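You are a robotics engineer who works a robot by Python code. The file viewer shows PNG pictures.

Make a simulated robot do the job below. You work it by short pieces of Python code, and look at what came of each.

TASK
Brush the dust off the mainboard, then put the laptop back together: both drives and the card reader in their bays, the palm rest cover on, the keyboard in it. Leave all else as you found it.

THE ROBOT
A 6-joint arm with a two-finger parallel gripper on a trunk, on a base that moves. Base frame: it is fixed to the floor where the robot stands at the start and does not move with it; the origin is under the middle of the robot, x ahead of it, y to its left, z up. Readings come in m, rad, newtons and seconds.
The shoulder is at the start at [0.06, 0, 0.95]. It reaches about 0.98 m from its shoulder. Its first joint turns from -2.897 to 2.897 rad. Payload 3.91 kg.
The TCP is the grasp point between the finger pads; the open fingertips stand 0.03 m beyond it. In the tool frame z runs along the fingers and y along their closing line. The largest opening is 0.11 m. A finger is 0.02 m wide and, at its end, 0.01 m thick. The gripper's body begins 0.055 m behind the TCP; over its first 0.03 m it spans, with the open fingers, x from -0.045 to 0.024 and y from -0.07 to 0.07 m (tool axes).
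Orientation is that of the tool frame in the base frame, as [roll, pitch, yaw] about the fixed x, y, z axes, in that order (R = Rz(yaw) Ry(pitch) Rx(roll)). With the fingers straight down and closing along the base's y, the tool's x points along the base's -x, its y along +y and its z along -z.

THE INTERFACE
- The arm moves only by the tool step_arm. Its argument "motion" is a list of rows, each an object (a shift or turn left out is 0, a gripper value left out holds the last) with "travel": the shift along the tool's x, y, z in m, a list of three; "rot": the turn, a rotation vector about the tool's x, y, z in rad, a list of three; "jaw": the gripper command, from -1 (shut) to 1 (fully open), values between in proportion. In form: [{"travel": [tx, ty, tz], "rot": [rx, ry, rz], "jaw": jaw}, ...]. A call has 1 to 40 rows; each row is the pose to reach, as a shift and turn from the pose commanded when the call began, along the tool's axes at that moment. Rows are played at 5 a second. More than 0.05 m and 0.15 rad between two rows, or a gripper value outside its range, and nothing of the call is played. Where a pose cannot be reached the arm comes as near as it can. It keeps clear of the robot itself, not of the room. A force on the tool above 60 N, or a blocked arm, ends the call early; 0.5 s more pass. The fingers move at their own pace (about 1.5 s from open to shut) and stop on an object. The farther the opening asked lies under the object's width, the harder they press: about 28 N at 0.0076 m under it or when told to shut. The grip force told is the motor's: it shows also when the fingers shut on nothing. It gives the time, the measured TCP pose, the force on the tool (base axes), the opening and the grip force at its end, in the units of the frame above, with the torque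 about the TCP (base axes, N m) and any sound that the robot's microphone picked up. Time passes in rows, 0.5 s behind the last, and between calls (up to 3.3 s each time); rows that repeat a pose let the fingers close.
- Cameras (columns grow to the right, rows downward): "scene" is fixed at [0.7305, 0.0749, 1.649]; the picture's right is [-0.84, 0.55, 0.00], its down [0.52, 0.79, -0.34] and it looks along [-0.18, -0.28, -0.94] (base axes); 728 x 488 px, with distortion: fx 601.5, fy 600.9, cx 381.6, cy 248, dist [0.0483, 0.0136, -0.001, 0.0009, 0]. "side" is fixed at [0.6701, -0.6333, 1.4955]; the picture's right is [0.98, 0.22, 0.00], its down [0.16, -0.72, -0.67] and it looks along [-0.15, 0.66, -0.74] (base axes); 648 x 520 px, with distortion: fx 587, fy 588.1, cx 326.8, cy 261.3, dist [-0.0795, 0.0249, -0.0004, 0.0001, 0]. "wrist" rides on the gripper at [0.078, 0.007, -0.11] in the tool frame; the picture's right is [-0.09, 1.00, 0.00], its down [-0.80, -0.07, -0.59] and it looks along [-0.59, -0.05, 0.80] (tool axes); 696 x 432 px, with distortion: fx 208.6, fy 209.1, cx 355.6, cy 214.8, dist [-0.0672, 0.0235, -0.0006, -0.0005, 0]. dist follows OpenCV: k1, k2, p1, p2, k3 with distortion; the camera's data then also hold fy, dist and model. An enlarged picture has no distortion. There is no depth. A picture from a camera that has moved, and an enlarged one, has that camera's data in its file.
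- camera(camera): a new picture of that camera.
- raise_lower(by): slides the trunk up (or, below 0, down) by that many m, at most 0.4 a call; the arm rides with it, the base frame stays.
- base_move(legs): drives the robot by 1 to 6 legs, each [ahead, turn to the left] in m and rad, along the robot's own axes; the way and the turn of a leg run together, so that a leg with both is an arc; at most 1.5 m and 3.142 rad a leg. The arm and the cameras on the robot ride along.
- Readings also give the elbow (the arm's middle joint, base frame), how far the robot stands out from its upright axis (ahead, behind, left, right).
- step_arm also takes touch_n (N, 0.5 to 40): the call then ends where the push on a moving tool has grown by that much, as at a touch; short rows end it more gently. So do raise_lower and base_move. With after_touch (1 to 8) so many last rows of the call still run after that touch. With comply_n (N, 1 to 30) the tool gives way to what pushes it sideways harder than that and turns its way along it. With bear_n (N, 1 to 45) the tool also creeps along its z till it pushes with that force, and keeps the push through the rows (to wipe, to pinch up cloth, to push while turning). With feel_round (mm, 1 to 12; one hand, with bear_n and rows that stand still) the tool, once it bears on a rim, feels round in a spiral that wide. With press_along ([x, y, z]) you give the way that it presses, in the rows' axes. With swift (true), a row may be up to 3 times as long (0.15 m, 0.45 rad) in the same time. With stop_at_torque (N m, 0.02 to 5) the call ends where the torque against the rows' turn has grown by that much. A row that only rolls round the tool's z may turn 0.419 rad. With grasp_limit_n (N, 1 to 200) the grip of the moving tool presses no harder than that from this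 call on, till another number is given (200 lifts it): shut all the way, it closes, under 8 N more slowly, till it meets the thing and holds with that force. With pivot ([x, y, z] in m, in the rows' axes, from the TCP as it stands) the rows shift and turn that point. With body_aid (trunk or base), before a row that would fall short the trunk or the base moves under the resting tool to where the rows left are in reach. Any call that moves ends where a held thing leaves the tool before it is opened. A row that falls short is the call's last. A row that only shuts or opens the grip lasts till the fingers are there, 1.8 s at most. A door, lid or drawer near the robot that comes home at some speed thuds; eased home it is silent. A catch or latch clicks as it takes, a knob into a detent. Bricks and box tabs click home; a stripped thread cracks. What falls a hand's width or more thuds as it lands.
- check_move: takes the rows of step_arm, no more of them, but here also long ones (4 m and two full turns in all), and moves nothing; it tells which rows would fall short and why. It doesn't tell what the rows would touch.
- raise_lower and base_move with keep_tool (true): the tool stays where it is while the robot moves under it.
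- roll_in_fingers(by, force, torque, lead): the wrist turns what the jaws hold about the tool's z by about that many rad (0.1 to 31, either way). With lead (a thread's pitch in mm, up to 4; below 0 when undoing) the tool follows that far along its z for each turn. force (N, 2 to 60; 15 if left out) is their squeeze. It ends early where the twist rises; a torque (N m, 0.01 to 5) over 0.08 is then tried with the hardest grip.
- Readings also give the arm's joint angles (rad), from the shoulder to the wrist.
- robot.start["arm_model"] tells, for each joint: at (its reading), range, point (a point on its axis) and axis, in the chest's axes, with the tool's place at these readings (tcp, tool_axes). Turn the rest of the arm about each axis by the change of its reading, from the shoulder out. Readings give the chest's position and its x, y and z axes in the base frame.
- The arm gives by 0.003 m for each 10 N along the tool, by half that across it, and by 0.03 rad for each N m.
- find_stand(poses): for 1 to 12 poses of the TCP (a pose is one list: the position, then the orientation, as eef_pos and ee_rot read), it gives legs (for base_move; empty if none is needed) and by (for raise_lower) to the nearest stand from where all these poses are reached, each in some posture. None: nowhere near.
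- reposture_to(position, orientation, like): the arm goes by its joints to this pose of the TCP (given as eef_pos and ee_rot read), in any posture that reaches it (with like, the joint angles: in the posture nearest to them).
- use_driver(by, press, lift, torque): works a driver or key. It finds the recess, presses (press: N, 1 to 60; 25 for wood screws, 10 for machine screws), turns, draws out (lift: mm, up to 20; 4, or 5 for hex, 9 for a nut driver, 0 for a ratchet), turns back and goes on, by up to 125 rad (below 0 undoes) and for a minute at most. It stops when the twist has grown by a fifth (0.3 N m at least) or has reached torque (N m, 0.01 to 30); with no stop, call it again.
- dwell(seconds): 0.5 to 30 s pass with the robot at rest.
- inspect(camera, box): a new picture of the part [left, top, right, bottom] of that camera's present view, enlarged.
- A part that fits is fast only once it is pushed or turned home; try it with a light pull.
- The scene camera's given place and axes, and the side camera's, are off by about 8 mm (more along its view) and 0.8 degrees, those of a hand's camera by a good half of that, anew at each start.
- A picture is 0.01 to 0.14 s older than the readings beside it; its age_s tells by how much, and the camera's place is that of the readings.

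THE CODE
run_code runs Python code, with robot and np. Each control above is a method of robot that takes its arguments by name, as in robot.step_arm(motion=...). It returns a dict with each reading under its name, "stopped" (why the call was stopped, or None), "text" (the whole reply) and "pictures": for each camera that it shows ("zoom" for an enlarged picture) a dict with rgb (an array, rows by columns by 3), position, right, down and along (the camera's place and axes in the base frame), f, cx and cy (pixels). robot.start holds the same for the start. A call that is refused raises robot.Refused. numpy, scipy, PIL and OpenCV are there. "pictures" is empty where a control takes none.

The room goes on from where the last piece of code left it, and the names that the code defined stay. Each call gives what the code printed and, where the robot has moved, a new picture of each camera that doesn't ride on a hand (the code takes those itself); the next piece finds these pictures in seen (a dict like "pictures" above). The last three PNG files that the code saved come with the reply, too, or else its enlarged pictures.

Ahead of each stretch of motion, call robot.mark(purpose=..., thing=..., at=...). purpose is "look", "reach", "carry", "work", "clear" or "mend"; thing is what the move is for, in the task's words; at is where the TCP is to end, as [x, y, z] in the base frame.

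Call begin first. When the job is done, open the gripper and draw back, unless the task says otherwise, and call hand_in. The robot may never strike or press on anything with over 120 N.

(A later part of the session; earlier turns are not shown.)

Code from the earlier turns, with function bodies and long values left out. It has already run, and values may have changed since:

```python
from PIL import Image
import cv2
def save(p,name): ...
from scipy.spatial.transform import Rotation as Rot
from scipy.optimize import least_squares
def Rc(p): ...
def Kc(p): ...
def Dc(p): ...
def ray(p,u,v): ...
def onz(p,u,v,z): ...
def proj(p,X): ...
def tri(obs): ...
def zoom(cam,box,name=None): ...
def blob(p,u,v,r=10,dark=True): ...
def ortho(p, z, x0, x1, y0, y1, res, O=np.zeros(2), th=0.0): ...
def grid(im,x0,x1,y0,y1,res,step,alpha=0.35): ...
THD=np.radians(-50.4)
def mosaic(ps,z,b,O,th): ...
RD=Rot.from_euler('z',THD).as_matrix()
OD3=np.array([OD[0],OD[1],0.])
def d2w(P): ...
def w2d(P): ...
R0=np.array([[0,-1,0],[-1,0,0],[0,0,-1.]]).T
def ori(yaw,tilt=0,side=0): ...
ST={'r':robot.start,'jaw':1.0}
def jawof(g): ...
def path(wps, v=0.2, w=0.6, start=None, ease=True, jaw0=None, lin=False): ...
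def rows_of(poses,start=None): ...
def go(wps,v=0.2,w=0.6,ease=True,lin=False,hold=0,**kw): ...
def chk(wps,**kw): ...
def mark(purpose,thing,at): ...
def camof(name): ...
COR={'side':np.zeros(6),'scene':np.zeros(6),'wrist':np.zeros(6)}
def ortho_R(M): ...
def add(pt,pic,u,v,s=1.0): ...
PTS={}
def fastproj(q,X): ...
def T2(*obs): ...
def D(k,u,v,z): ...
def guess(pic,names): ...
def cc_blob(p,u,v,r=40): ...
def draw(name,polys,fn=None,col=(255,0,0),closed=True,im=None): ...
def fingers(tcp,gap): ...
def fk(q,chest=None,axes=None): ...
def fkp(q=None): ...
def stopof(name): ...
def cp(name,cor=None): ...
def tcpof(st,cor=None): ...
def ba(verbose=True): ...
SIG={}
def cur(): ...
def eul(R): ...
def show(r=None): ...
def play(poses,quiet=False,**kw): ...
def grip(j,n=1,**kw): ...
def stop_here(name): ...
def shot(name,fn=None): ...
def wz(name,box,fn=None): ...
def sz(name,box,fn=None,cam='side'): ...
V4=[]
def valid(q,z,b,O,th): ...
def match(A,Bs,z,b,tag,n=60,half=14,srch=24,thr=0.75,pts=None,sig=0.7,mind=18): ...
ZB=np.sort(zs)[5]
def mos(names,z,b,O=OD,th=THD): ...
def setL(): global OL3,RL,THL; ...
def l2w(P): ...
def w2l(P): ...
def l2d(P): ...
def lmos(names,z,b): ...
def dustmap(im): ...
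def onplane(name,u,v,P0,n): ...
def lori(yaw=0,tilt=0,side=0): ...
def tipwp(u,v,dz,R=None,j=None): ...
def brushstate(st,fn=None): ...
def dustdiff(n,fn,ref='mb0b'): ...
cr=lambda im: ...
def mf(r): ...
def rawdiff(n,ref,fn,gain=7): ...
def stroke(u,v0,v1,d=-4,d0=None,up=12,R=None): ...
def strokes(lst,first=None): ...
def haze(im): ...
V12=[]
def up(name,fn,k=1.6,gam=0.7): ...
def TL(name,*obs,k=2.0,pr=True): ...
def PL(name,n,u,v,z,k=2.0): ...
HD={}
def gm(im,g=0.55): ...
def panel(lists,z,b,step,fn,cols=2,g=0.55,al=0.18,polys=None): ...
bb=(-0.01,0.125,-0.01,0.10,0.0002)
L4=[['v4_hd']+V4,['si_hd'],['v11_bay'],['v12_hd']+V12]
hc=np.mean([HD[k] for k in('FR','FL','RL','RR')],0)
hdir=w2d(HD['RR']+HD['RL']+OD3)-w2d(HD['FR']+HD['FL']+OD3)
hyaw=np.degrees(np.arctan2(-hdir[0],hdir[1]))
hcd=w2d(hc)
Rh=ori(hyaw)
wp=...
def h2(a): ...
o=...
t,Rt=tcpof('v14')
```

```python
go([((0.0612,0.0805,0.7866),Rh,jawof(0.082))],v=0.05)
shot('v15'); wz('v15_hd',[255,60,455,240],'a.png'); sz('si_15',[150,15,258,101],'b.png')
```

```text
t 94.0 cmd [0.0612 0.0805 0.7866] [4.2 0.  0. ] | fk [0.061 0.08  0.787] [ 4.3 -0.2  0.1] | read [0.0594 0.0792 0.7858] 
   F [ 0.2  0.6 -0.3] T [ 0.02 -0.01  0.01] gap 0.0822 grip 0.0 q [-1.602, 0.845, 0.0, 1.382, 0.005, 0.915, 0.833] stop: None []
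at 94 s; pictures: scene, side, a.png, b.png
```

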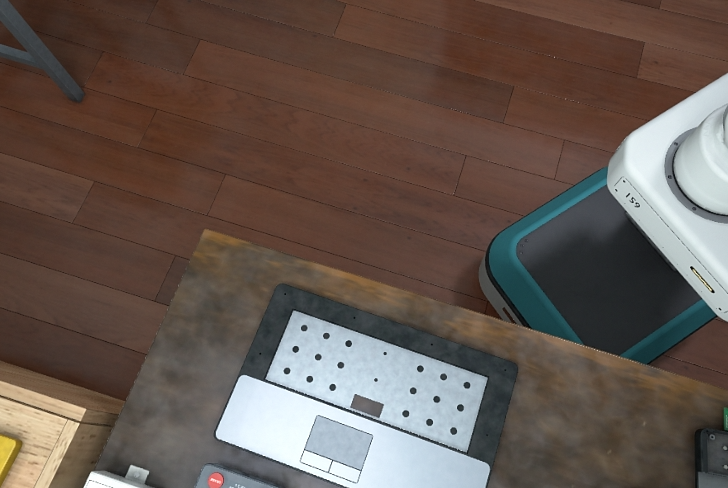

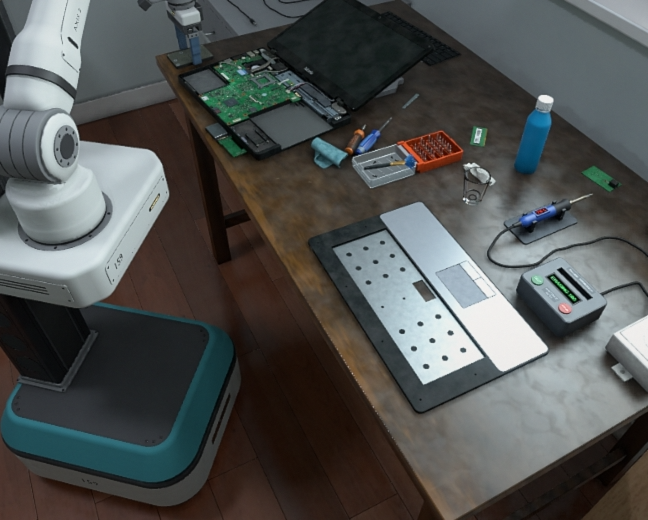

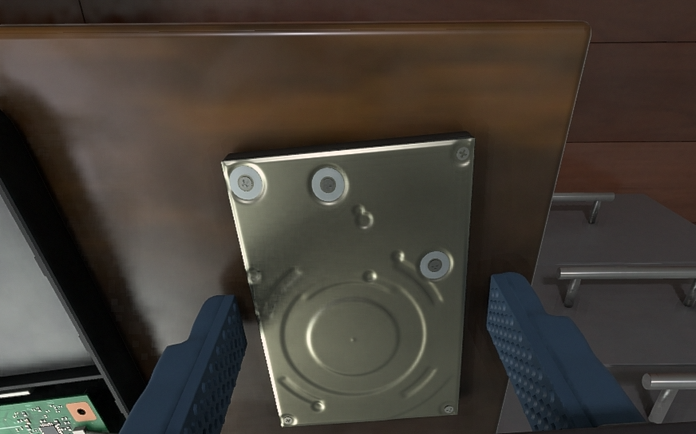

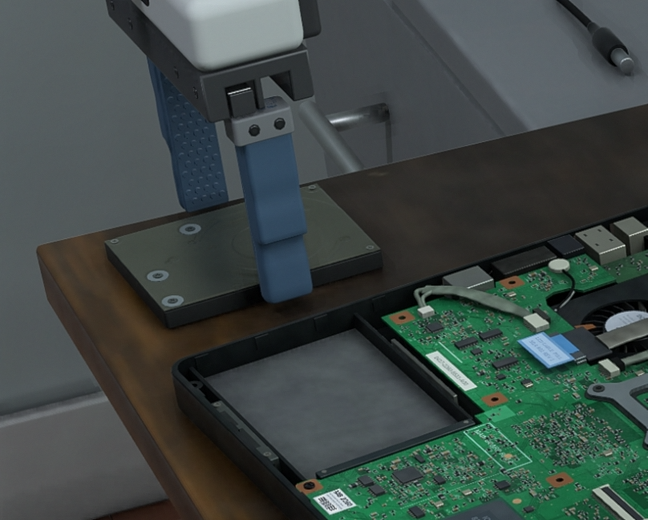

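```python
# object model: drive frame, origin at the middle of its top face, y toward the connector
Ro=RD@Rot.from_euler('z',hyaw,degrees=True).as_matrix(); hc2=hc.copy(); hc2[2]=0.7605
HM={n:Ro.T@(PTS[n]-hc2) for n in ['hs%d'%i for i in range(1,7)]}
def pnp(model,obs,p0,R0_):
    # obs: list of (pic,name,u,v); returns the object's world pose
    def f(x):
        R=Rot.from_rotvec(x[3:]).as_matrix()@R0_
        return np.concatenate([fastproj(qs[k],(p0+x[:3]+R@model[n])[None])[0]-(u,v) for k,n,u,v in obs])
    qs={k:cp(k) for k in {o[0] for o in obs}}
    s_=least_squares(f,np.zeros(6),x_scale=0.001); return p0+s_.x[:3],Rot.from_rotvec(s_.x[3:]).as_matrix()@R0_,np.sqrt((s_.fun**2).mean())
def intool(st,p,R):
    t,Rt=tcpof(st); return Rt.T@(p-t),Rt.T@R
ob=[('v15_hd','hs1',245,183.5),('v15_hd','hs2',328.5,184),('v15_hd','hs3',434.5,264.5),('v15_hd','hs4',462.5,153),('v15_hd','hs5',449,410),('v15_hd','hs6',287.5,420.5)]
p_,R_,e=pnp(HM,ob,hc2,Ro); pt,Rt_=intool('v15',p_,R_); print(pt,Rot.from_matrix(Rt_@R0.T).as_rotvec(degrees=True),e)
if 0.024<pt[2]<0.0268:
    grip(-1)
    RBAY=lori(-90); cb=l2d([0.0557,0.048,0])
    mark('carry','hard drive',(cb[0],cb[1],0.8025))
    go([((0.0612,0.0805,0.815),Rh,None),((0.13,0.078,0.83),lori(-50),None),((cb[0],cb[1],0.818),RBAY,None)],v=[0.06,0.1,0.08],hold=2)
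    shot('v16','c.png'); wz('v16_hd',[255,60,455,240],'a.png'); sz('si_16',[160,30,268,116],'b.png')
```

```text
[ 0.0012 -0.0015  0.0265] [ 0.3352 -0.3433  0.0702] 0.4107536101836848
t 95.0 cmd [0.0612 0.0805 0.7866] [4.2 0.  0. ] | fk [0.0607 0.0803 0.7875] [ 4.2 -0.1  0.2] | read [0.0593 0.0792 0.7857] 
   F [0.3 0.2 0.7] T [-0.01 -0.02 -0.02] gap 0.0693 grip 28.0 q [-1.602, 0.845, 0.0, 1.381, 0.005, 0.915, 0.834] stop: None ['mean force: [0.12, 0.06, 0.34]']
t 99.3 cmd [0.2056 0.0707 0.818 ] [-82.1   0.    0. ] | fk [0.2062 0.0709 0.8164] [-82.1  -0.2   0.1] | read [0.2042 0.0702 0.8158] 
   F [ 0.7 -0.1  0. ] T [-0.01 -0.    0.02] gap 0.0693 grip 27.7 q [-1.447, 0.567, 0.0, 1.829, 0.002, 0.742, 2.187] stop: None ['mean force: [0.33, 0.05, -1.03]']
at 99 s; pictures: scene, side, c.png, a.png, b.png
```

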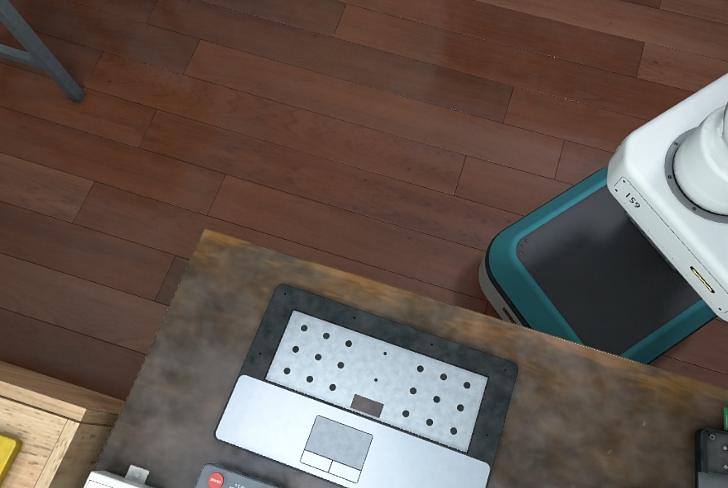

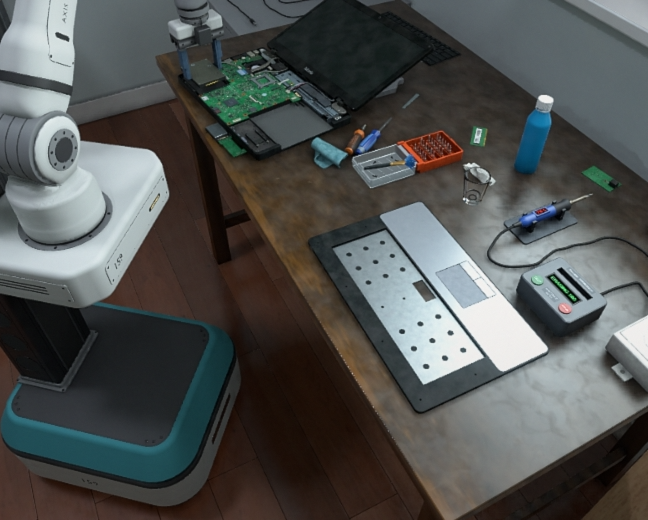

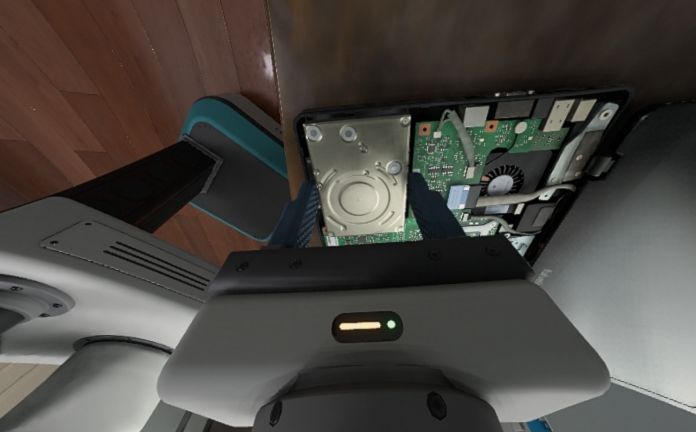

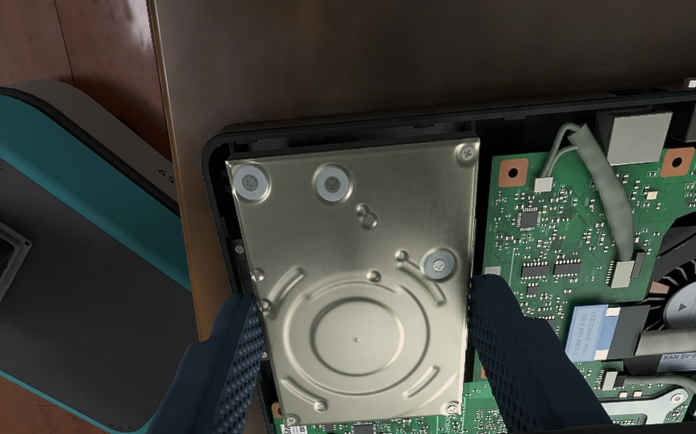

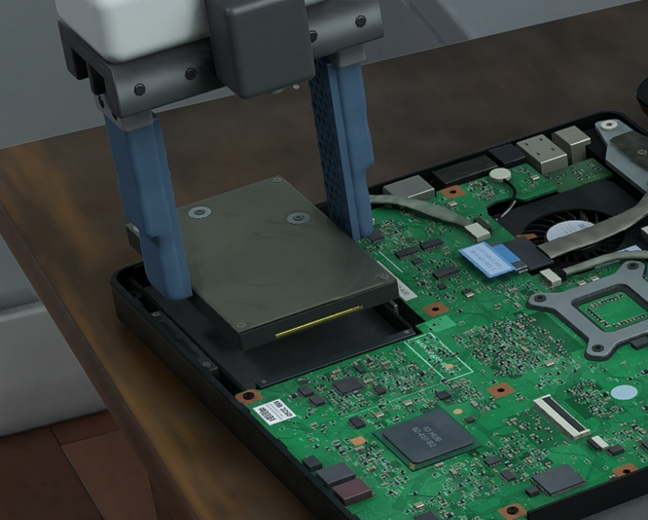

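```python
wz('v16_mb',[405,85,565,240])
o=match('v16_mb',['v12_t11','v12_t21','v12_t20','v12_t22','si_11'],ZB+0.0003,(0.13,0.42,0.02,0.26,0.0003),'me',n=30,half=16,srch=12,thr=0.75,mind=25)
o+=match('v16_hd',['v12_t11','v12_t21','v12_t20','v12_t22','si_11'],ZB+0.0003,(0.13,0.30,0.105,0.2,0.0003),'me',n=14,half=16,srch=12,thr=0.75,mind=25)
print(len(o)); SIG['@v16']=(0.002,0.004); ba(False); print((COR['@v16'][:3]*1000).round(1),np.degrees(COR['@v16'][3:]).round(2))
ob=[('v16_hd','hs1',249.5,183),('v16_hd','hs2',332.5,183.5),('v16_hd','hs3',439,264.5),('v16_hd','hs4',467.5,152.5),('v16_hd','hs5',452,409.5),('v16_hd','hs6',291,420)]
ob2=[('si_16','hs2',199,212),('si_16','hs3',298,217.5),('si_16','hs4',277,181),('si_16','hs5',386,278.5),('si_16','hs6',240,325)]
t,Rt=tcpof('v16'); print('tcp',w2l(t),eul(Rt))
for oo in (ob,ob+ob2):
    p_,R_,e=pnp(HM,oo,t+Rt@pt,Rt@Rt_); print('L',w2l(p_),Rot.from_matrix(RL.T@R_).as_euler('ZXY',degrees=True),'tool',intool('v16',p_,R_)[0],e)
HT=intool('v16',p_,R_)
for n in ['hs1','hs2']: pass
print('board pts now', [w2l(PTS[n]).round(4) for n in list(PTS) if n.startswith('mb_v4_t10')][:2])
TL('sockA',('v4_hd',80,247),('si_hd',550,706)); TL('ribRL',('v4_hd',649,562),('si_hd',614,387)); TL('ribFL',('v4_hd',647,143),('si_hd',281,495));
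```

```text
9
[-0.1  0.  -0.7] [-0.01  0.01 -0.01]
tcp [0.0562 0.048  0.8157] [-82.091   -0.1897   0.1005]
L [0.0548 0.0479 0.7893] [-90.0558  -0.0965  -0.0935] tool [ 0.0013 -0.0002  0.0264] 0.2156151829818143
L [0.0549 0.0477 0.7889] [-90.1533  -0.1469  -0.5904] tool [ 0.0012 -0.0004  0.0268] 0.8759603218569229
board pts now [array([0.1229, 0.0168, 0.7676]), array([0.2479, 0.0187, 0.7694])]
sockA      L [109.4  17.3 768.3] D [263.   47.7 768.3] err [0.1 0.1]
ribRL      L [  4.6  85.6 766.1] D [149.8 100.9 766.1] err [0. 0.]
ribFL      L [  3.9  10.3 766.2] D [159.5  26.3 766.2] err [0. 0.]
at 99 s; pictures: 169_zoom.png
```

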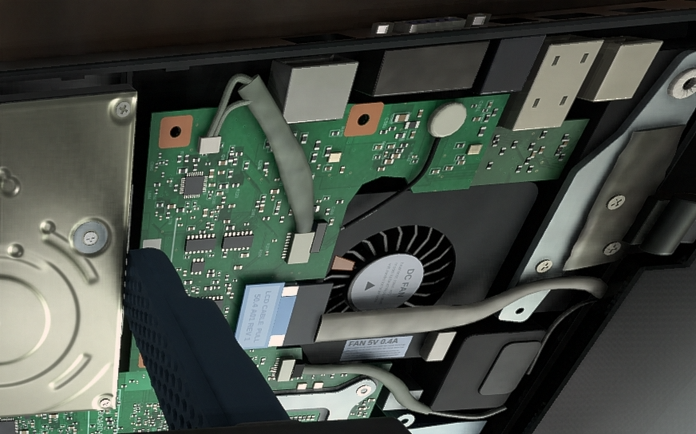

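```python
def lmove(d,v=0.02,j=None,dyaw=0,**kw):
    p,R=cur(); R2=Rot.from_euler('z',dyaw,degrees=True).as_matrix()@R
    return go([(w2d(p+RL@np.array(d)/1000),R2,j)],v=v,**kw)
lmove([1.2,0,-13.2],v=0.015,touch_n=3)
shot('v17'); wz('v17_hd',[255,60,455,240],'a.png'); wz('v17_mb',[405,85,565,240]); sz('si_17',[160,30,268,116],'b.png')
def locate(st,pics,refs,b=(0.13,0.42,0.02,0.26,0.0003),z=None,n=25,srch=12,sig=(0.002,0.004)):
    o=[]
    for A in pics: o+=match(A,refs,ZB+0.0003 if z is None else z,b,'m',n=n,half=16,srch=srch,thr=0.72,mind=22)
    SIG['@'+st]=sig; ba(False); t,Rt=tcpof(st)
    print(st,'matches',len(o),'corr',(COR.get('@'+st,np.zeros(6))[:3]*1000).round(1),np.degrees(COR.get('@'+st,np.zeros(6))[3:]).round(2),'tcp L',(w2l(t)*1000).round(1),eul(Rt).round(2))
    return t,Rt
t,Rt=locate('v17',['v17_mb','v17_hd'],['v16_mb','v16_hd'],b=(0.13,0.30,0.105,0.25,0.0003))
print('drive',w2l(t+Rt@HT[0]),Rot.from_matrix(RL.T@Rt@HT[1]).as_euler('ZXY',degrees=True))
```

```text
t 101.2 cmd [0.2068 0.0709 0.8048] [-82.1   0.    0. ] | fk [0.2063 0.069  0.804 ] [-82.   -0.1   0. ] | read [0.2045 0.0701 0.8036] 
   F [-0.6 -0.1 -1.2] T [0.01 0.   0.  ] gap 0.0693 grip 27.8 q [-1.449, 0.586, 0.0, 1.838, 0.003, 0.716, 2.187] stop: None []
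v17 matches 88 corr [ 0.9  0.7 -0. ] [ 0.01 -0.01 -0.04] tcp L [ 56.4  47.4 803.9] [-82.05  -0.14   0.02]
drive [0.0551 0.047  0.7771] [-90.1105  -0.0984  -0.6752]
at 101 s; pictures: scene, side, a.png, b.png
```

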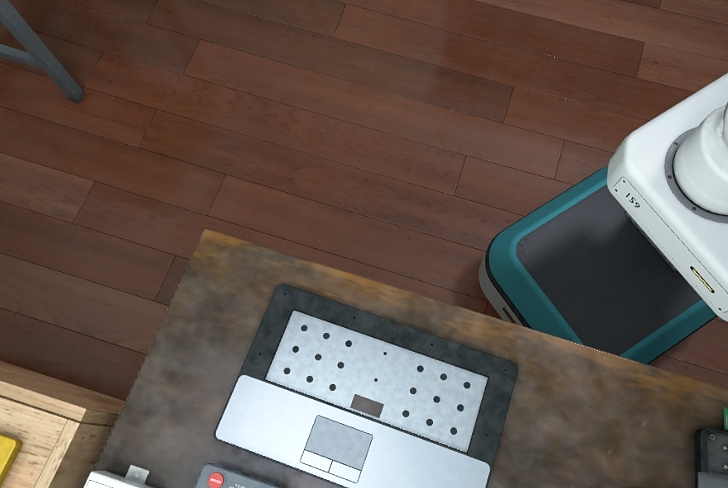

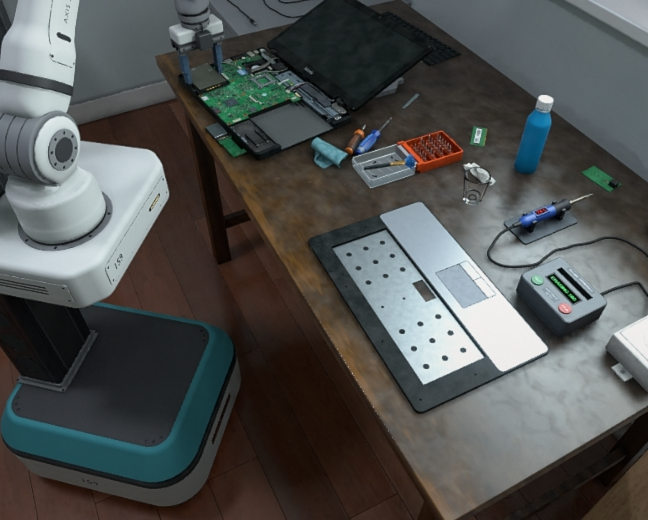

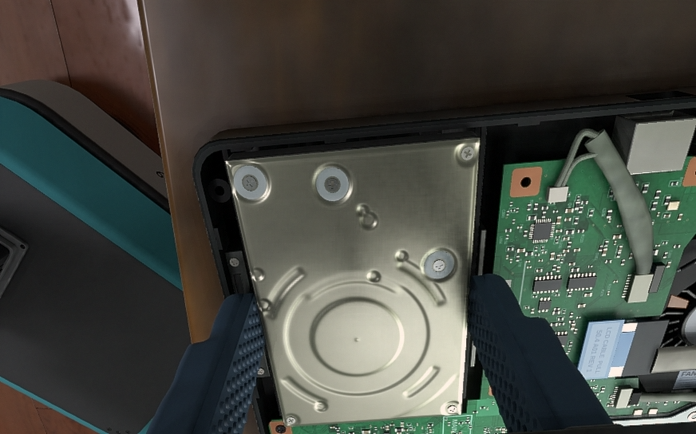

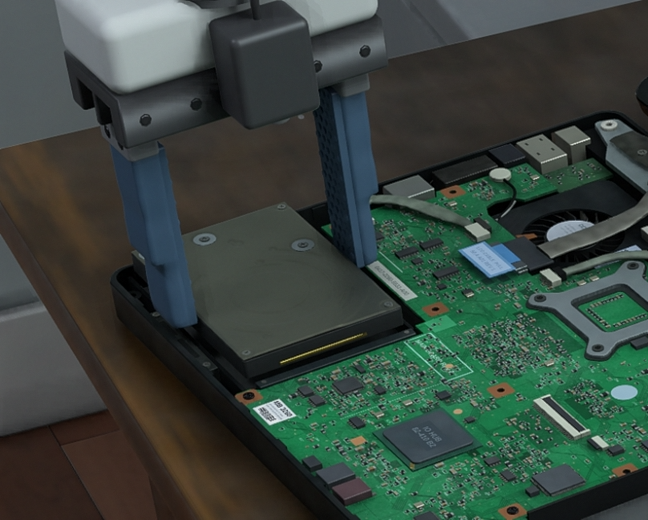

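```python
lmove([0.9,1.0,-2.2],v=0.005,ease=False,touch_n=3)
shot('v18'); wz('v18_hd',[255,60,455,240],'a.png'); wz('v18_mb',[405,85,565,240])
t,Rt=locate('v18',['v18_mb','v18_hd'],['v16_mb','v16_hd'],b=(0.13,0.30,0.105,0.25,0.0003),n=15)
dv=w2l(t+Rt@HT[0]); print('drive',dv)
if abs(dv[0]-0.0559)<0.0009 and abs(dv[1]-0.0479)<0.0011:
    grip(jawof(0.076))
    shot('v19'); wz('v19_hd',[255,60,455,240],'b.png'); sz('si_19',[160,30,268,116],'c.png')
```

```text
t 102.2 cmd [0.2075 0.072  0.8026] [-82.1   0.    0. ] | fk [0.2073 0.0709 0.8025] [-82.   -0.1   0. ] | read [0.2051 0.0713 0.8017] 
   F [-0.7  0.4 -1.3] T [-0.04  0.    0.  ] gap 0.0693 grip 28.2 q [-1.445, 0.59, 0.0, 1.836, 0.003, 0.714, 2.183] stop: None []
v18 matches 56 corr [0.2 0.7 0. ] [ 0.01 -0.   -0.05] tcp L [ 57.1  48.7 802.5] [-82.06  -0.15   0.02]
drive [0.0559 0.0483 0.7757]
t 103.0 cmd [0.2075 0.072  0.8026] [-82.1   0.    0. ] | fk [0.207  0.0716 0.8021] [-82.   -0.1   0. ] | read [0.205  0.0715 0.8013] 
   F [-0.   0.8  0.6] T [-0.03 -0.01  0.  ] gap 0.0764 grip 0.0 q [-1.445, 0.592, 0.0, 1.834, 0.002, 0.714, 2.183] stop: None ['mean force: [-0.07, -0.32, -0.26]']
at 103 s; pictures: scene, side, a.png, b.png, c.png
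```

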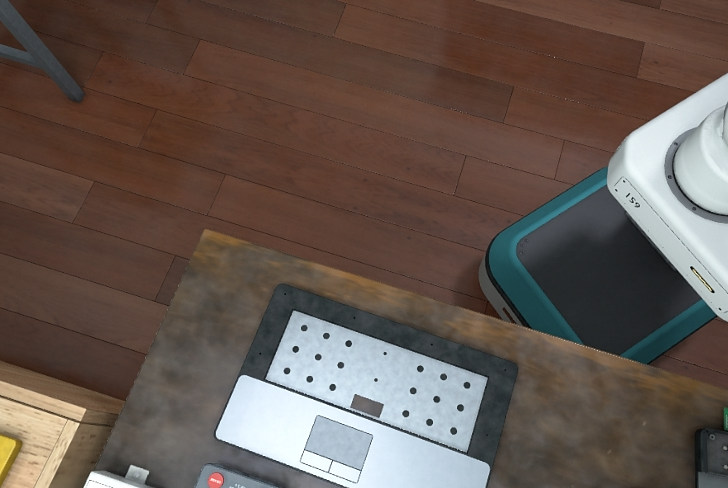

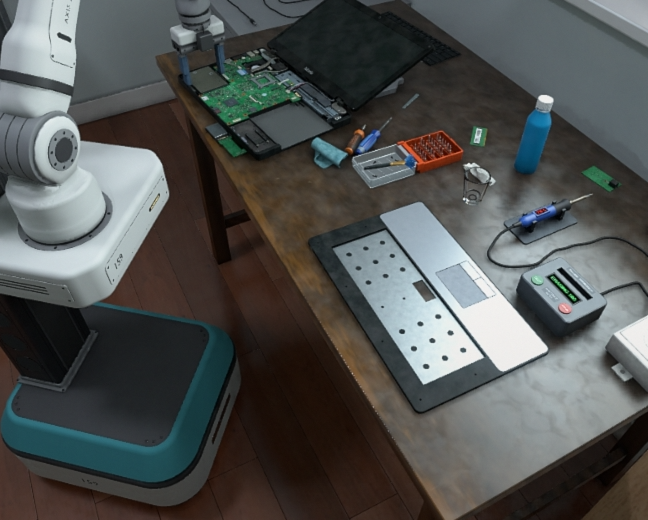

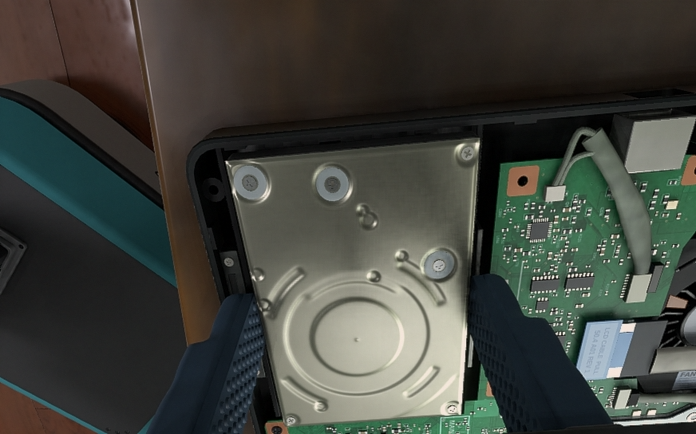

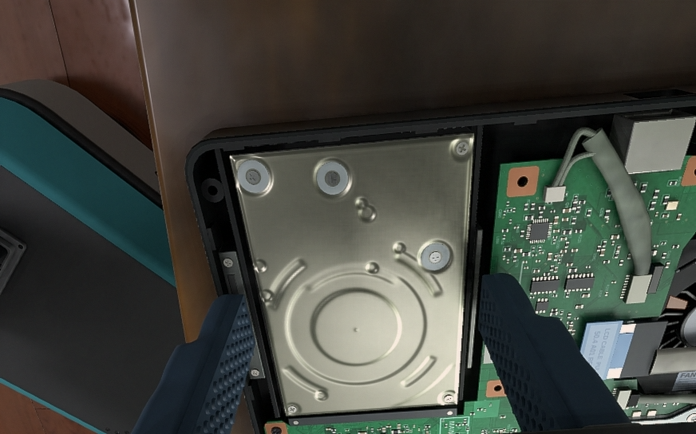

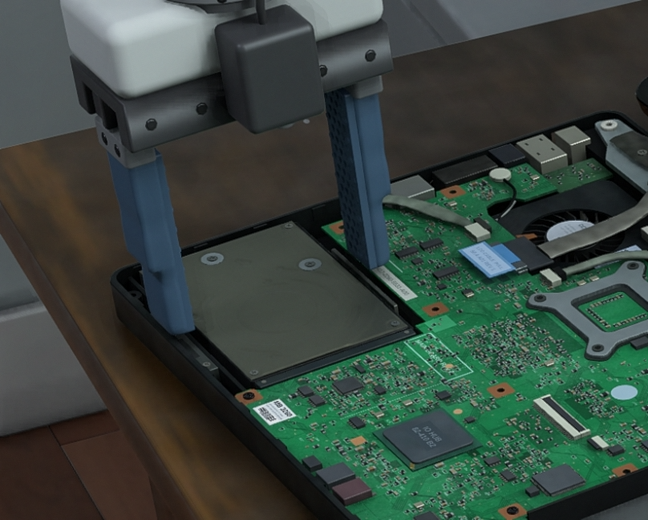

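```python
wz('v19_mb',[405,85,565,240])
t,Rt=locate('v19',['v19_mb'],['v16_mb','v16_hd'],b=(0.13,0.30,0.105,0.25,0.0003),n=15)
ob=[('v19_hd','hs1',254,177),('v19_hd','hs2',333,178),('v19_hd','hs3',435,256),('v19_hd','hs4',462,148.5),('v19_hd','hs5',448,398.5),('v19_hd','hs6',293,409),
    ('si_19','hs2',212,258.5),('si_19','hs3',310,264),('si_19','hs4',289,225.5),('si_19','hs5',397,324),('si_19','hs6',253,373)]
p_,R_,e=pnp(HM,ob,t+Rt@HT[0],Rt@HT[1]); print('L',w2l(p_),Rot.from_matrix(RL.T@R_).as_euler('ZXY',degrees=True),e)
p,R=cur(); pd=w2d(p)
mark('work','hard drive',pd+[0,0,-0.003])
go([(pd+[0,0,0.005],R,jawof(0.07)),(pd+[0,0,0.0052],R,jawof(0.036))],v=[0.02,0.0004])
lmove([0,0,-11],v=0.008,ease=False,touch_n=8)
```

```text
v19 matches 22 corr [0.1 0.2 0. ] [ 0.    0.   -0.05] tcp L [ 57.2  48.8 802.1] [-82.02  -0.12   0.03]
L [0.0561 0.0486 0.7685] [-90.0524  -0.1851  -0.1563] 0.6609924638107837
t 105.2 cmd [0.2075 0.072  0.8078] [-82.1   0.    0. ] | fk [0.2086 0.0714 0.8072] [-82.1  -0.1   0. ] | read [0.2051 0.0704 0.806 ] 
   F [0.3 0.5 0.6] T [ 0.01  0.   -0.03] gap 0.0384 grip 0.0 q [-1.443, 0.581, 0.0, 1.836, 0.002, 0.723, 2.183] stop: None ['mean force: [-0.58, 0.12, 0.13]']
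t 106.8 cmd [0.2075 0.072  0.7968] [-82.1   0.    0. ] | fk [0.2077 0.0723 0.7986] [-82.   -0.1   0. ] | read [0.2054 0.0708 0.7972] 
   F [ 0.4 -0.3  5.1] T [-0.1  -0.1  -0.02] gap 0.0359 grip 0.1 q [-1.443, 0.599, 0.0, 1.834, 0.002, 0.707, 2.182] stop: None []
at 107 s; pictures: scene, side, 185_zoom.png
```

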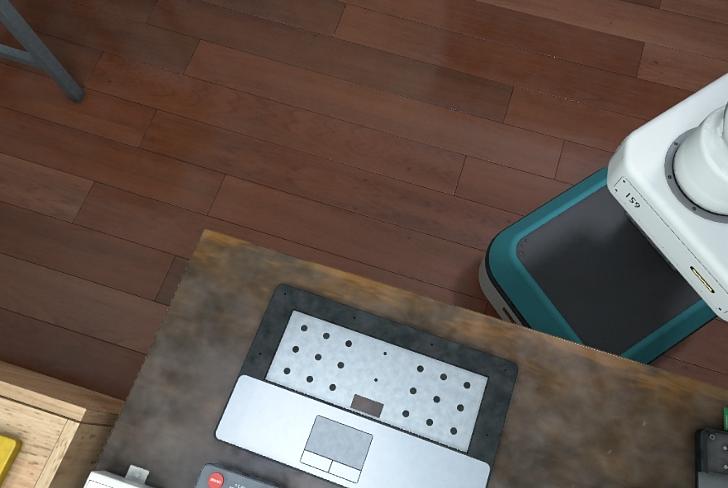

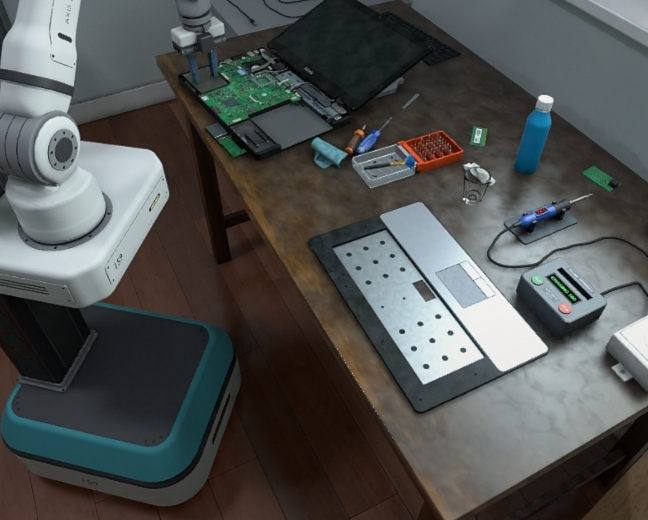

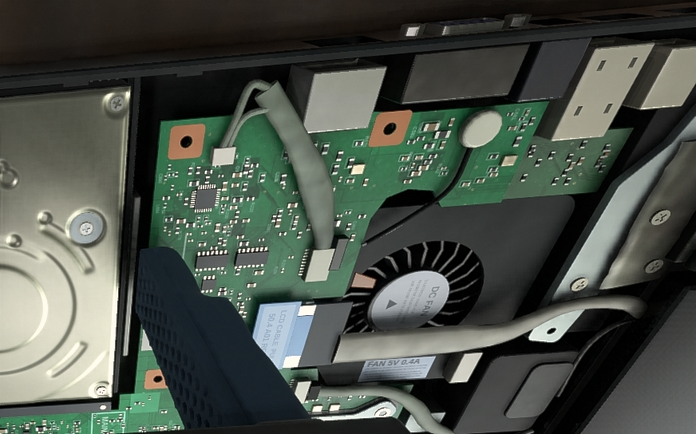

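```python
lmove([2.8,0,-1.5],v=0.005,ease=False)
shot('v20'); wz('v20_hd',[255,60,455,240],'a.png')
mark('clear','hard drive',w2d(cur()[0])+[0,0,0.06])
p,R=cur(); pd=w2d(p)
go([(pd+[-0.001,0,0.012],R,None),(pd+[0.0,0.0,0.05],R,None)],v=[0.04,0.1])
shot('v21','c.png'); wz('v21_hd',[255,60,455,240],'b.png')
wz('v21_base',[0,60,300,330]); sz('si_base',[0,120,250,520]); 
```

```text
t 107.7 cmd [0.2103 0.0724 0.7953] [-82.1   0.    0. ] | fk [0.2087 0.0722 0.7988] [-82.1  -0.3   0.1] | read [0.2072 0.0709 0.7976] 
   F [-5.1 -2.   9.1] T [-0.1   0.03 -0.02] gap 0.036 grip 0.1 q [-1.44, 0.597, 0.0, 1.838, 0.007, 0.703, 2.176] stop: None []
t 109.3 cmd [0.2103 0.0724 0.8453] [-82.1   0.    0. ] | fk [0.2107 0.0715 0.8453] [-82.1  -0.1   0. ] | read [0.2091 0.0718 0.8453] 
   F [-0.1 -0.7  0.1] T [-0.01  0.06  0.  ] gap 0.0362 grip 0.1 q [-1.44, 0.517, 0.0, 1.82, 0.002, 0.803, 2.18] stop: None []
at 109 s; pictures: scene, side, a.png, c.png, b.png
```

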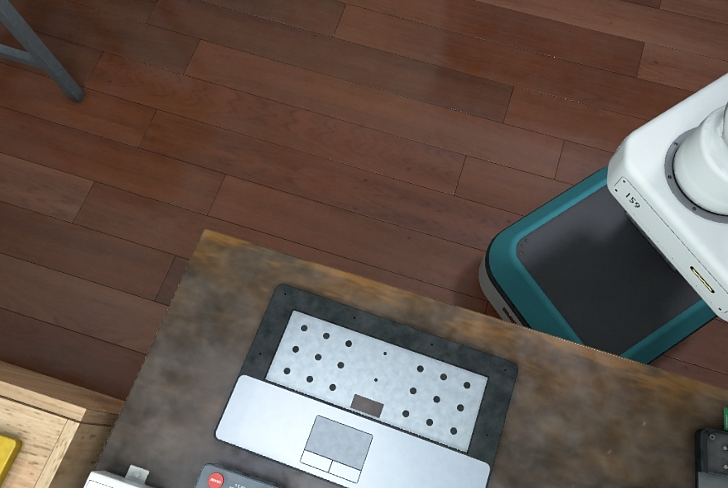

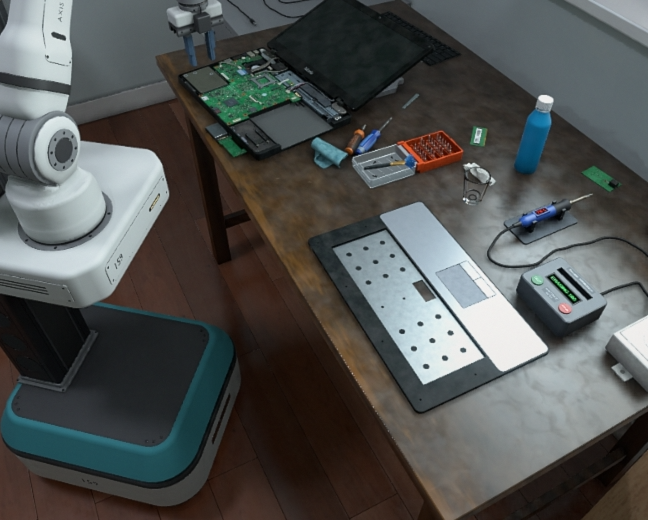

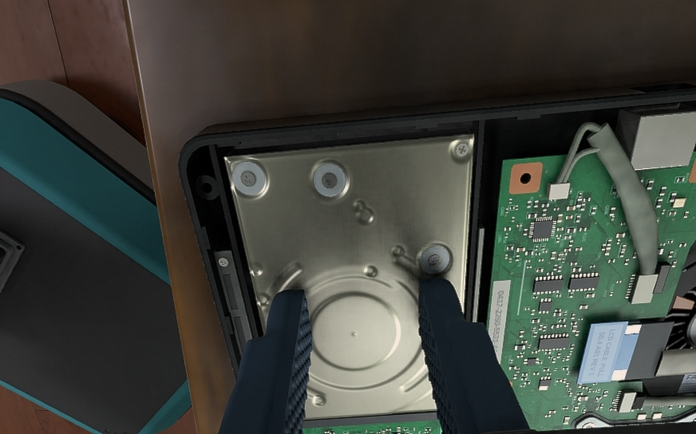

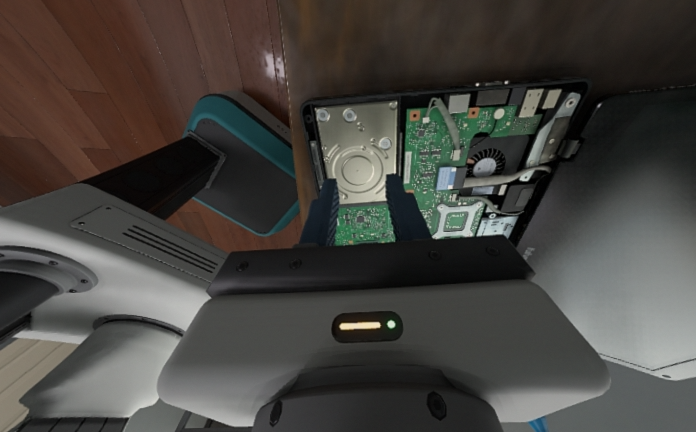

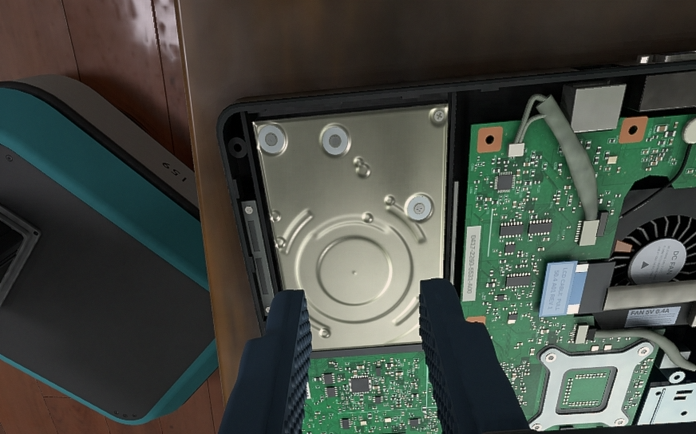

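```python
up('v21_base','a.png',1.6,0.6); up('si_base','b.png',1.6,0.6); sz('sc_base',[440,60,728,400],cam='scene'); up('sc_base','c.png',1.5,0.7)
```

```text
at 109 s; pictures: a.png, b.png, c.png
```

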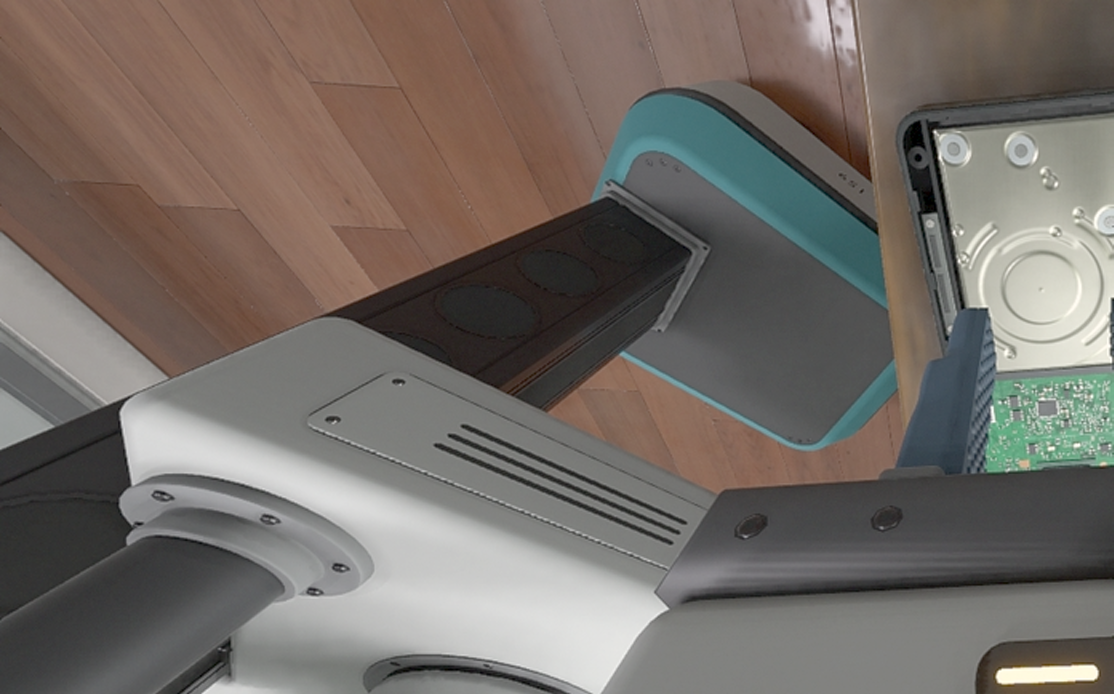

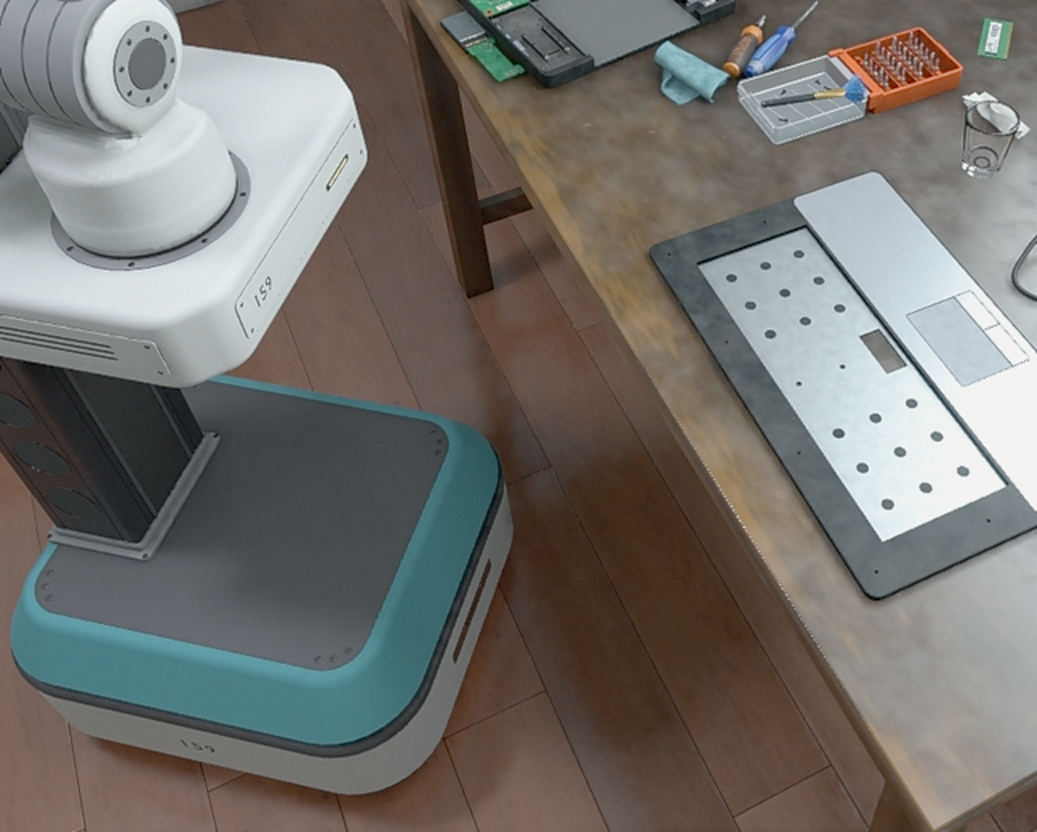

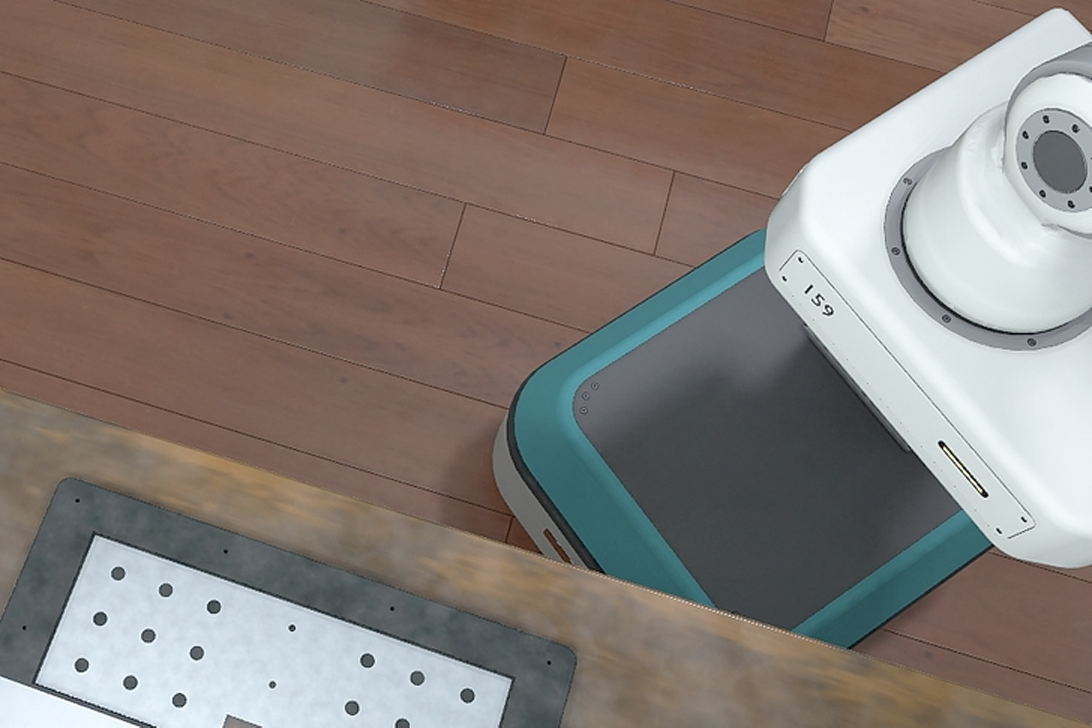

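```python
def TW(name,*obs):
    X,e=tri([(cp(n),(u+0.5)/k-0.5,(v+0.5)/k-0.5) for n,u,v,k in obs]); print(name,X.round(3),'D',w2d(X).round(3),(e*1000).round(1)); return X
TW('plate lowR',('si_base',250,327,1.6),('sc_base',785,278,1.5)); TW('plate upR',('si_base',244,303,1.6),('sc_base',800,259,1.5))
TW('plate lowL',('si_base',361,150,1.6),('sc_base',999,531,1.5)); TW('plate upL',('si_base',355,127,1.6),('sc_base',1024,519,1.5))
TW('col FL',('si_base',215,436,1.6),('v21_base',706,247,1.6)); TW('col FR',('si_base',146,554,1.6),('v21_base',660,329,1.6))
TW('base scr',('si_base',334,659,1.6),('sc_base',586,396,1.5))
for a in [(468,297),(495,290)]: print('leg',w2d(onz(cp('si_base'),a[0]/1.6,a[1]/1.6,0)))
for a in [(190,388),(245,362)]:
    print('chest bottom', onplane('si_base',a[0]/1.6,a[1]/1.6,np.array([0,-0.16,0]),np.array([0,1,0.])), onplane('si_base',a[0]/1.6,a[1]/1.6,np.array([0.19,0,0]),np.array([1,0,0.])))
# optical drive: its visible corner, on the desk and at its top
print('ODD')
for n,a,z in [('notch out bottom',(331,259),0.7512),('notch out top',(332,231),0.7639),('notch in bottom',(347,214),0.7512),('notch in top',(351,185),0.7639),('tab bottom',(379,205),0.7512),('tab top',(381,178),0.7639),('side bottom',(254,281),0.7512),('side top',(244,257),0.7639),('rear top',(366,163),0.7639),('strip',(374,354),0.7515),('strip',(465,268),0.7515),('kb corner',(541,100),0.7515)]:
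    PL(n,'si_odd3',*a,z,k=1)
print('lid'); zl_=cp('lid')
for z0 in (0.79,0.795):
    A=w2l(onz(zl_,68,129,z0)); B=w2l(onz(zl_,330,330,z0)); print(A,B)
TL('bumper R',('lid',560,146),('v13_lid',497,386),k=1)
TL('screen RL',('lid',330,330),('v13_lid',519,123),k=1); TL('screen RU',('lid',546,158),('v13_lid',503,378),k=1);
```

```text
plate lowR [ 0.172 -0.074  0.734] D [ 0.694 -0.273  0.734] [0.7 0.7]
plate upR [ 0.175 -0.074  0.766] D [ 0.696 -0.271  0.766] [1. 1.]
plate lowL [0.173 0.162 0.732] D [ 0.513 -0.122  0.732] [0.1 0.1]
plate upL [0.172 0.162 0.762] D [ 0.513 -0.123  0.762] [1.1 1.1]
col FL [-0.089  0.086  0.278] D [ 0.405 -0.373  0.278] [0.3 0.3]
col FR [-0.089 -0.085  0.279] D [ 0.536 -0.481  0.279] [0.8 0.8]
base scr [ 0.173 -0.156  0.273] D [ 0.758 -0.325  0.273] [1.5 1.5]
leg [0.0746 0.0451 0.    ]
leg [0.0806 0.0918 0.    ]
chest bottom [ 0.1702 -0.16    0.758 ] [ 0.19   -0.1787  0.787 ]
chest bottom [ 0.2316 -0.16    0.8065] [ 0.19   -0.1153  0.7415]
ODD
notch out bottom L [343.1 397.5 751.2] D [442.2 456.4 751.2]
notch out top L [343.1 396.6 763.9] D [442.3 455.5 763.9]
notch in bottom L [321.2 424.  751.2] D [416.9 479.7 751.2]
notch in top L [321.2 424.6 763.9] D [416.8 480.2 763.9]
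tab bottom L [323.5 438.9 751.2] D [417.1 494.7 751.2]
tab top    L [324.1 437.8 763.9] D [417.9 493.7 763.9]
side bottom L [337.8 362.7 751.2] D [441.8 421.2 751.2]
side top   L [337.7 356.6 763.9] D [442.5 415.2 763.9]
rear top   L [311.9 440.3 763.9] D [405.4 494.5 763.9]
strip      L [404.2 367.7 751.5] D [506.8 435.3 751.5]
strip      L [378.9 436.  751.5] D [472.4 499.4 751.5]
kb corner  L [300.1 547.4 751.5] D [379.  598.9 751.5]
lid
[0.0197 0.2693 0.79  ] [0.3672 0.2645 0.79  ]
[0.0283 0.2643 0.795 ] [0.3734 0.2595 0.795 ]
bumper R   L [368.7 463.3 861.4] D [458.5 525.  861.4] err [3. 3.]
screen RL  L [362.6 268.2 780.3] D [479.3 331.  780.3] err [5.1 5.1]
screen RU  L [367.3 451.6 856.8] D [458.7 513.3 856.8] err [1.7 1.7]
at 109 s; pictures: none, as the robot has not moved
```

```python
def body(r):
    ST['r']=r; ST['cmd']=fkp(); show(r); x,y,h=r['robot x, y, heading']; print('   base D',w2d([x,y,0])[:2].round(3),'heading',round(np.degrees(h-THD)-90,1),'chest',r['chest position'],r['trunk travel left (down, up)'])
mark('reach','optical drive',(0.40,0.30,1.0))
body(robot.raise_lower(by=0.16))
body(robot.base_move(legs=[[0.30,0.0]]))
if not ST['r']['stopped']: body(robot.base_move(legs=[[0.0,1.35]],keep_tool=True))
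shot('v22','a.png')
```

```text
t 111.9 cmd [0.2083 0.0701 1.0045] [-82.1  -0.2   0.1] | fk [0.2083 0.0701 1.0045] [-82.1  -0.2   0.1] | read [0.2084 0.0698 1.0055] 
   F [-0.6  0.7 -0.5] T [-0.04  0.02  0.  ] gap 0.0362 grip 0.0 q [-1.442, 0.518, 0.0, 1.82, 0.002, 0.801, 2.182] stop: None []
   base D [ 0.529 -0.359] heading -39.6 chest [-0.0002, -0.0006, 1.1101] [-0.535, 0.075]
t 114.5 cmd [0.3978 0.2985 1.0039] [-81.6  -0.2   0.1] | fk [0.3978 0.2985 1.0039] [-81.6  -0.2   0.1] | read [0.3981 0.3005 1.0045] 
   F [ 0.5 -0.8 -0.2] T [-0.02 -0.02  0.01] gap 0.0362 grip 0.2 q [-1.442, 0.517, 0.0, 1.82, 0.002, 0.801, 2.18] stop: None []
   base D [ 0.719 -0.129] heading -39.2 chest [0.2996, -0.0018, 1.1091] [-0.535, 0.075]
t 126.2 cmd [0.3935 0.2962 1.0044] [-81.2  -0.4   0.2] | fk [0.3935 0.2962 1.0044] [-81.2  -0.4   0.2] | read [0.3935 0.2964 1.0045] 
   F [0.4 0.7 0. ] T [-0.01  0.01 -0.02] gap 0.0362 grip 0.0 q [-0.026, 0.421, 0.0, 1.99, 0.005, 0.724, 2.107] stop: None []
   base D [ 0.734 -0.116] heading 38.4 chest [0.3197, -0.0045, 1.11] [-0.535, 0.075]
at 126 s; pictures: scene, side, a.png
```

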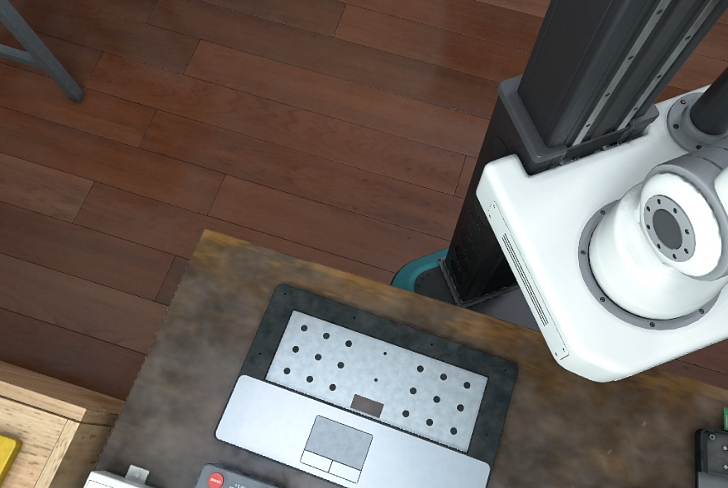

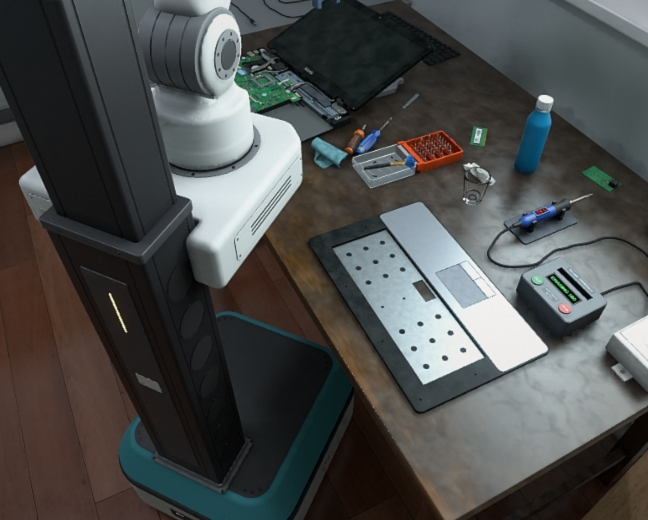

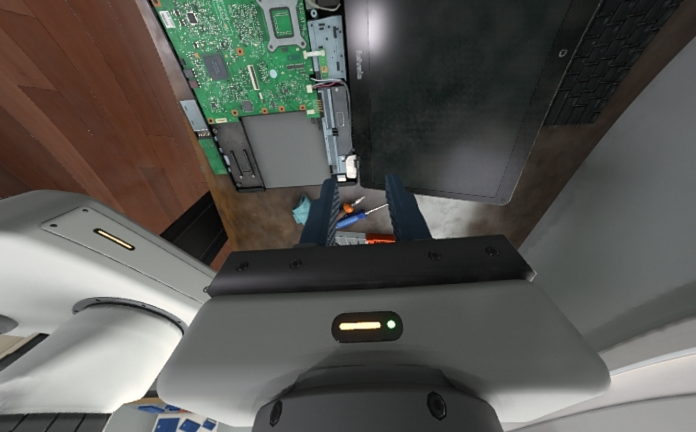

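```python
wz('v22_mb',[170,0,350,120]); wz('v22_mb2',[200,60,380,200],'c.png'); wz('v22_lid',[330,0,696,228],'a.png'); wz('v22_kb',[500,0,696,140],'b.png'); wz('v22_lidc',[440,130,560,215])
t,Rt=locate('v22',['v22_mb'],['v12_t10','v12_t11','v12_t12','v12_t21'],b=(0.2,0.42,0.02,0.26,0.0004),n=40,srch=30,sig=(0.01,0.01))
```

```text
v22 matches 31 corr [ 1.9 -2.1  0.8] [ 0.13 -0.12 -0.05] tcp L [ 275.6  245.2 1005.3] [-81.2   -0.35   0.4 ]
at 126 s; pictures: c.png, a.png, b.png
```

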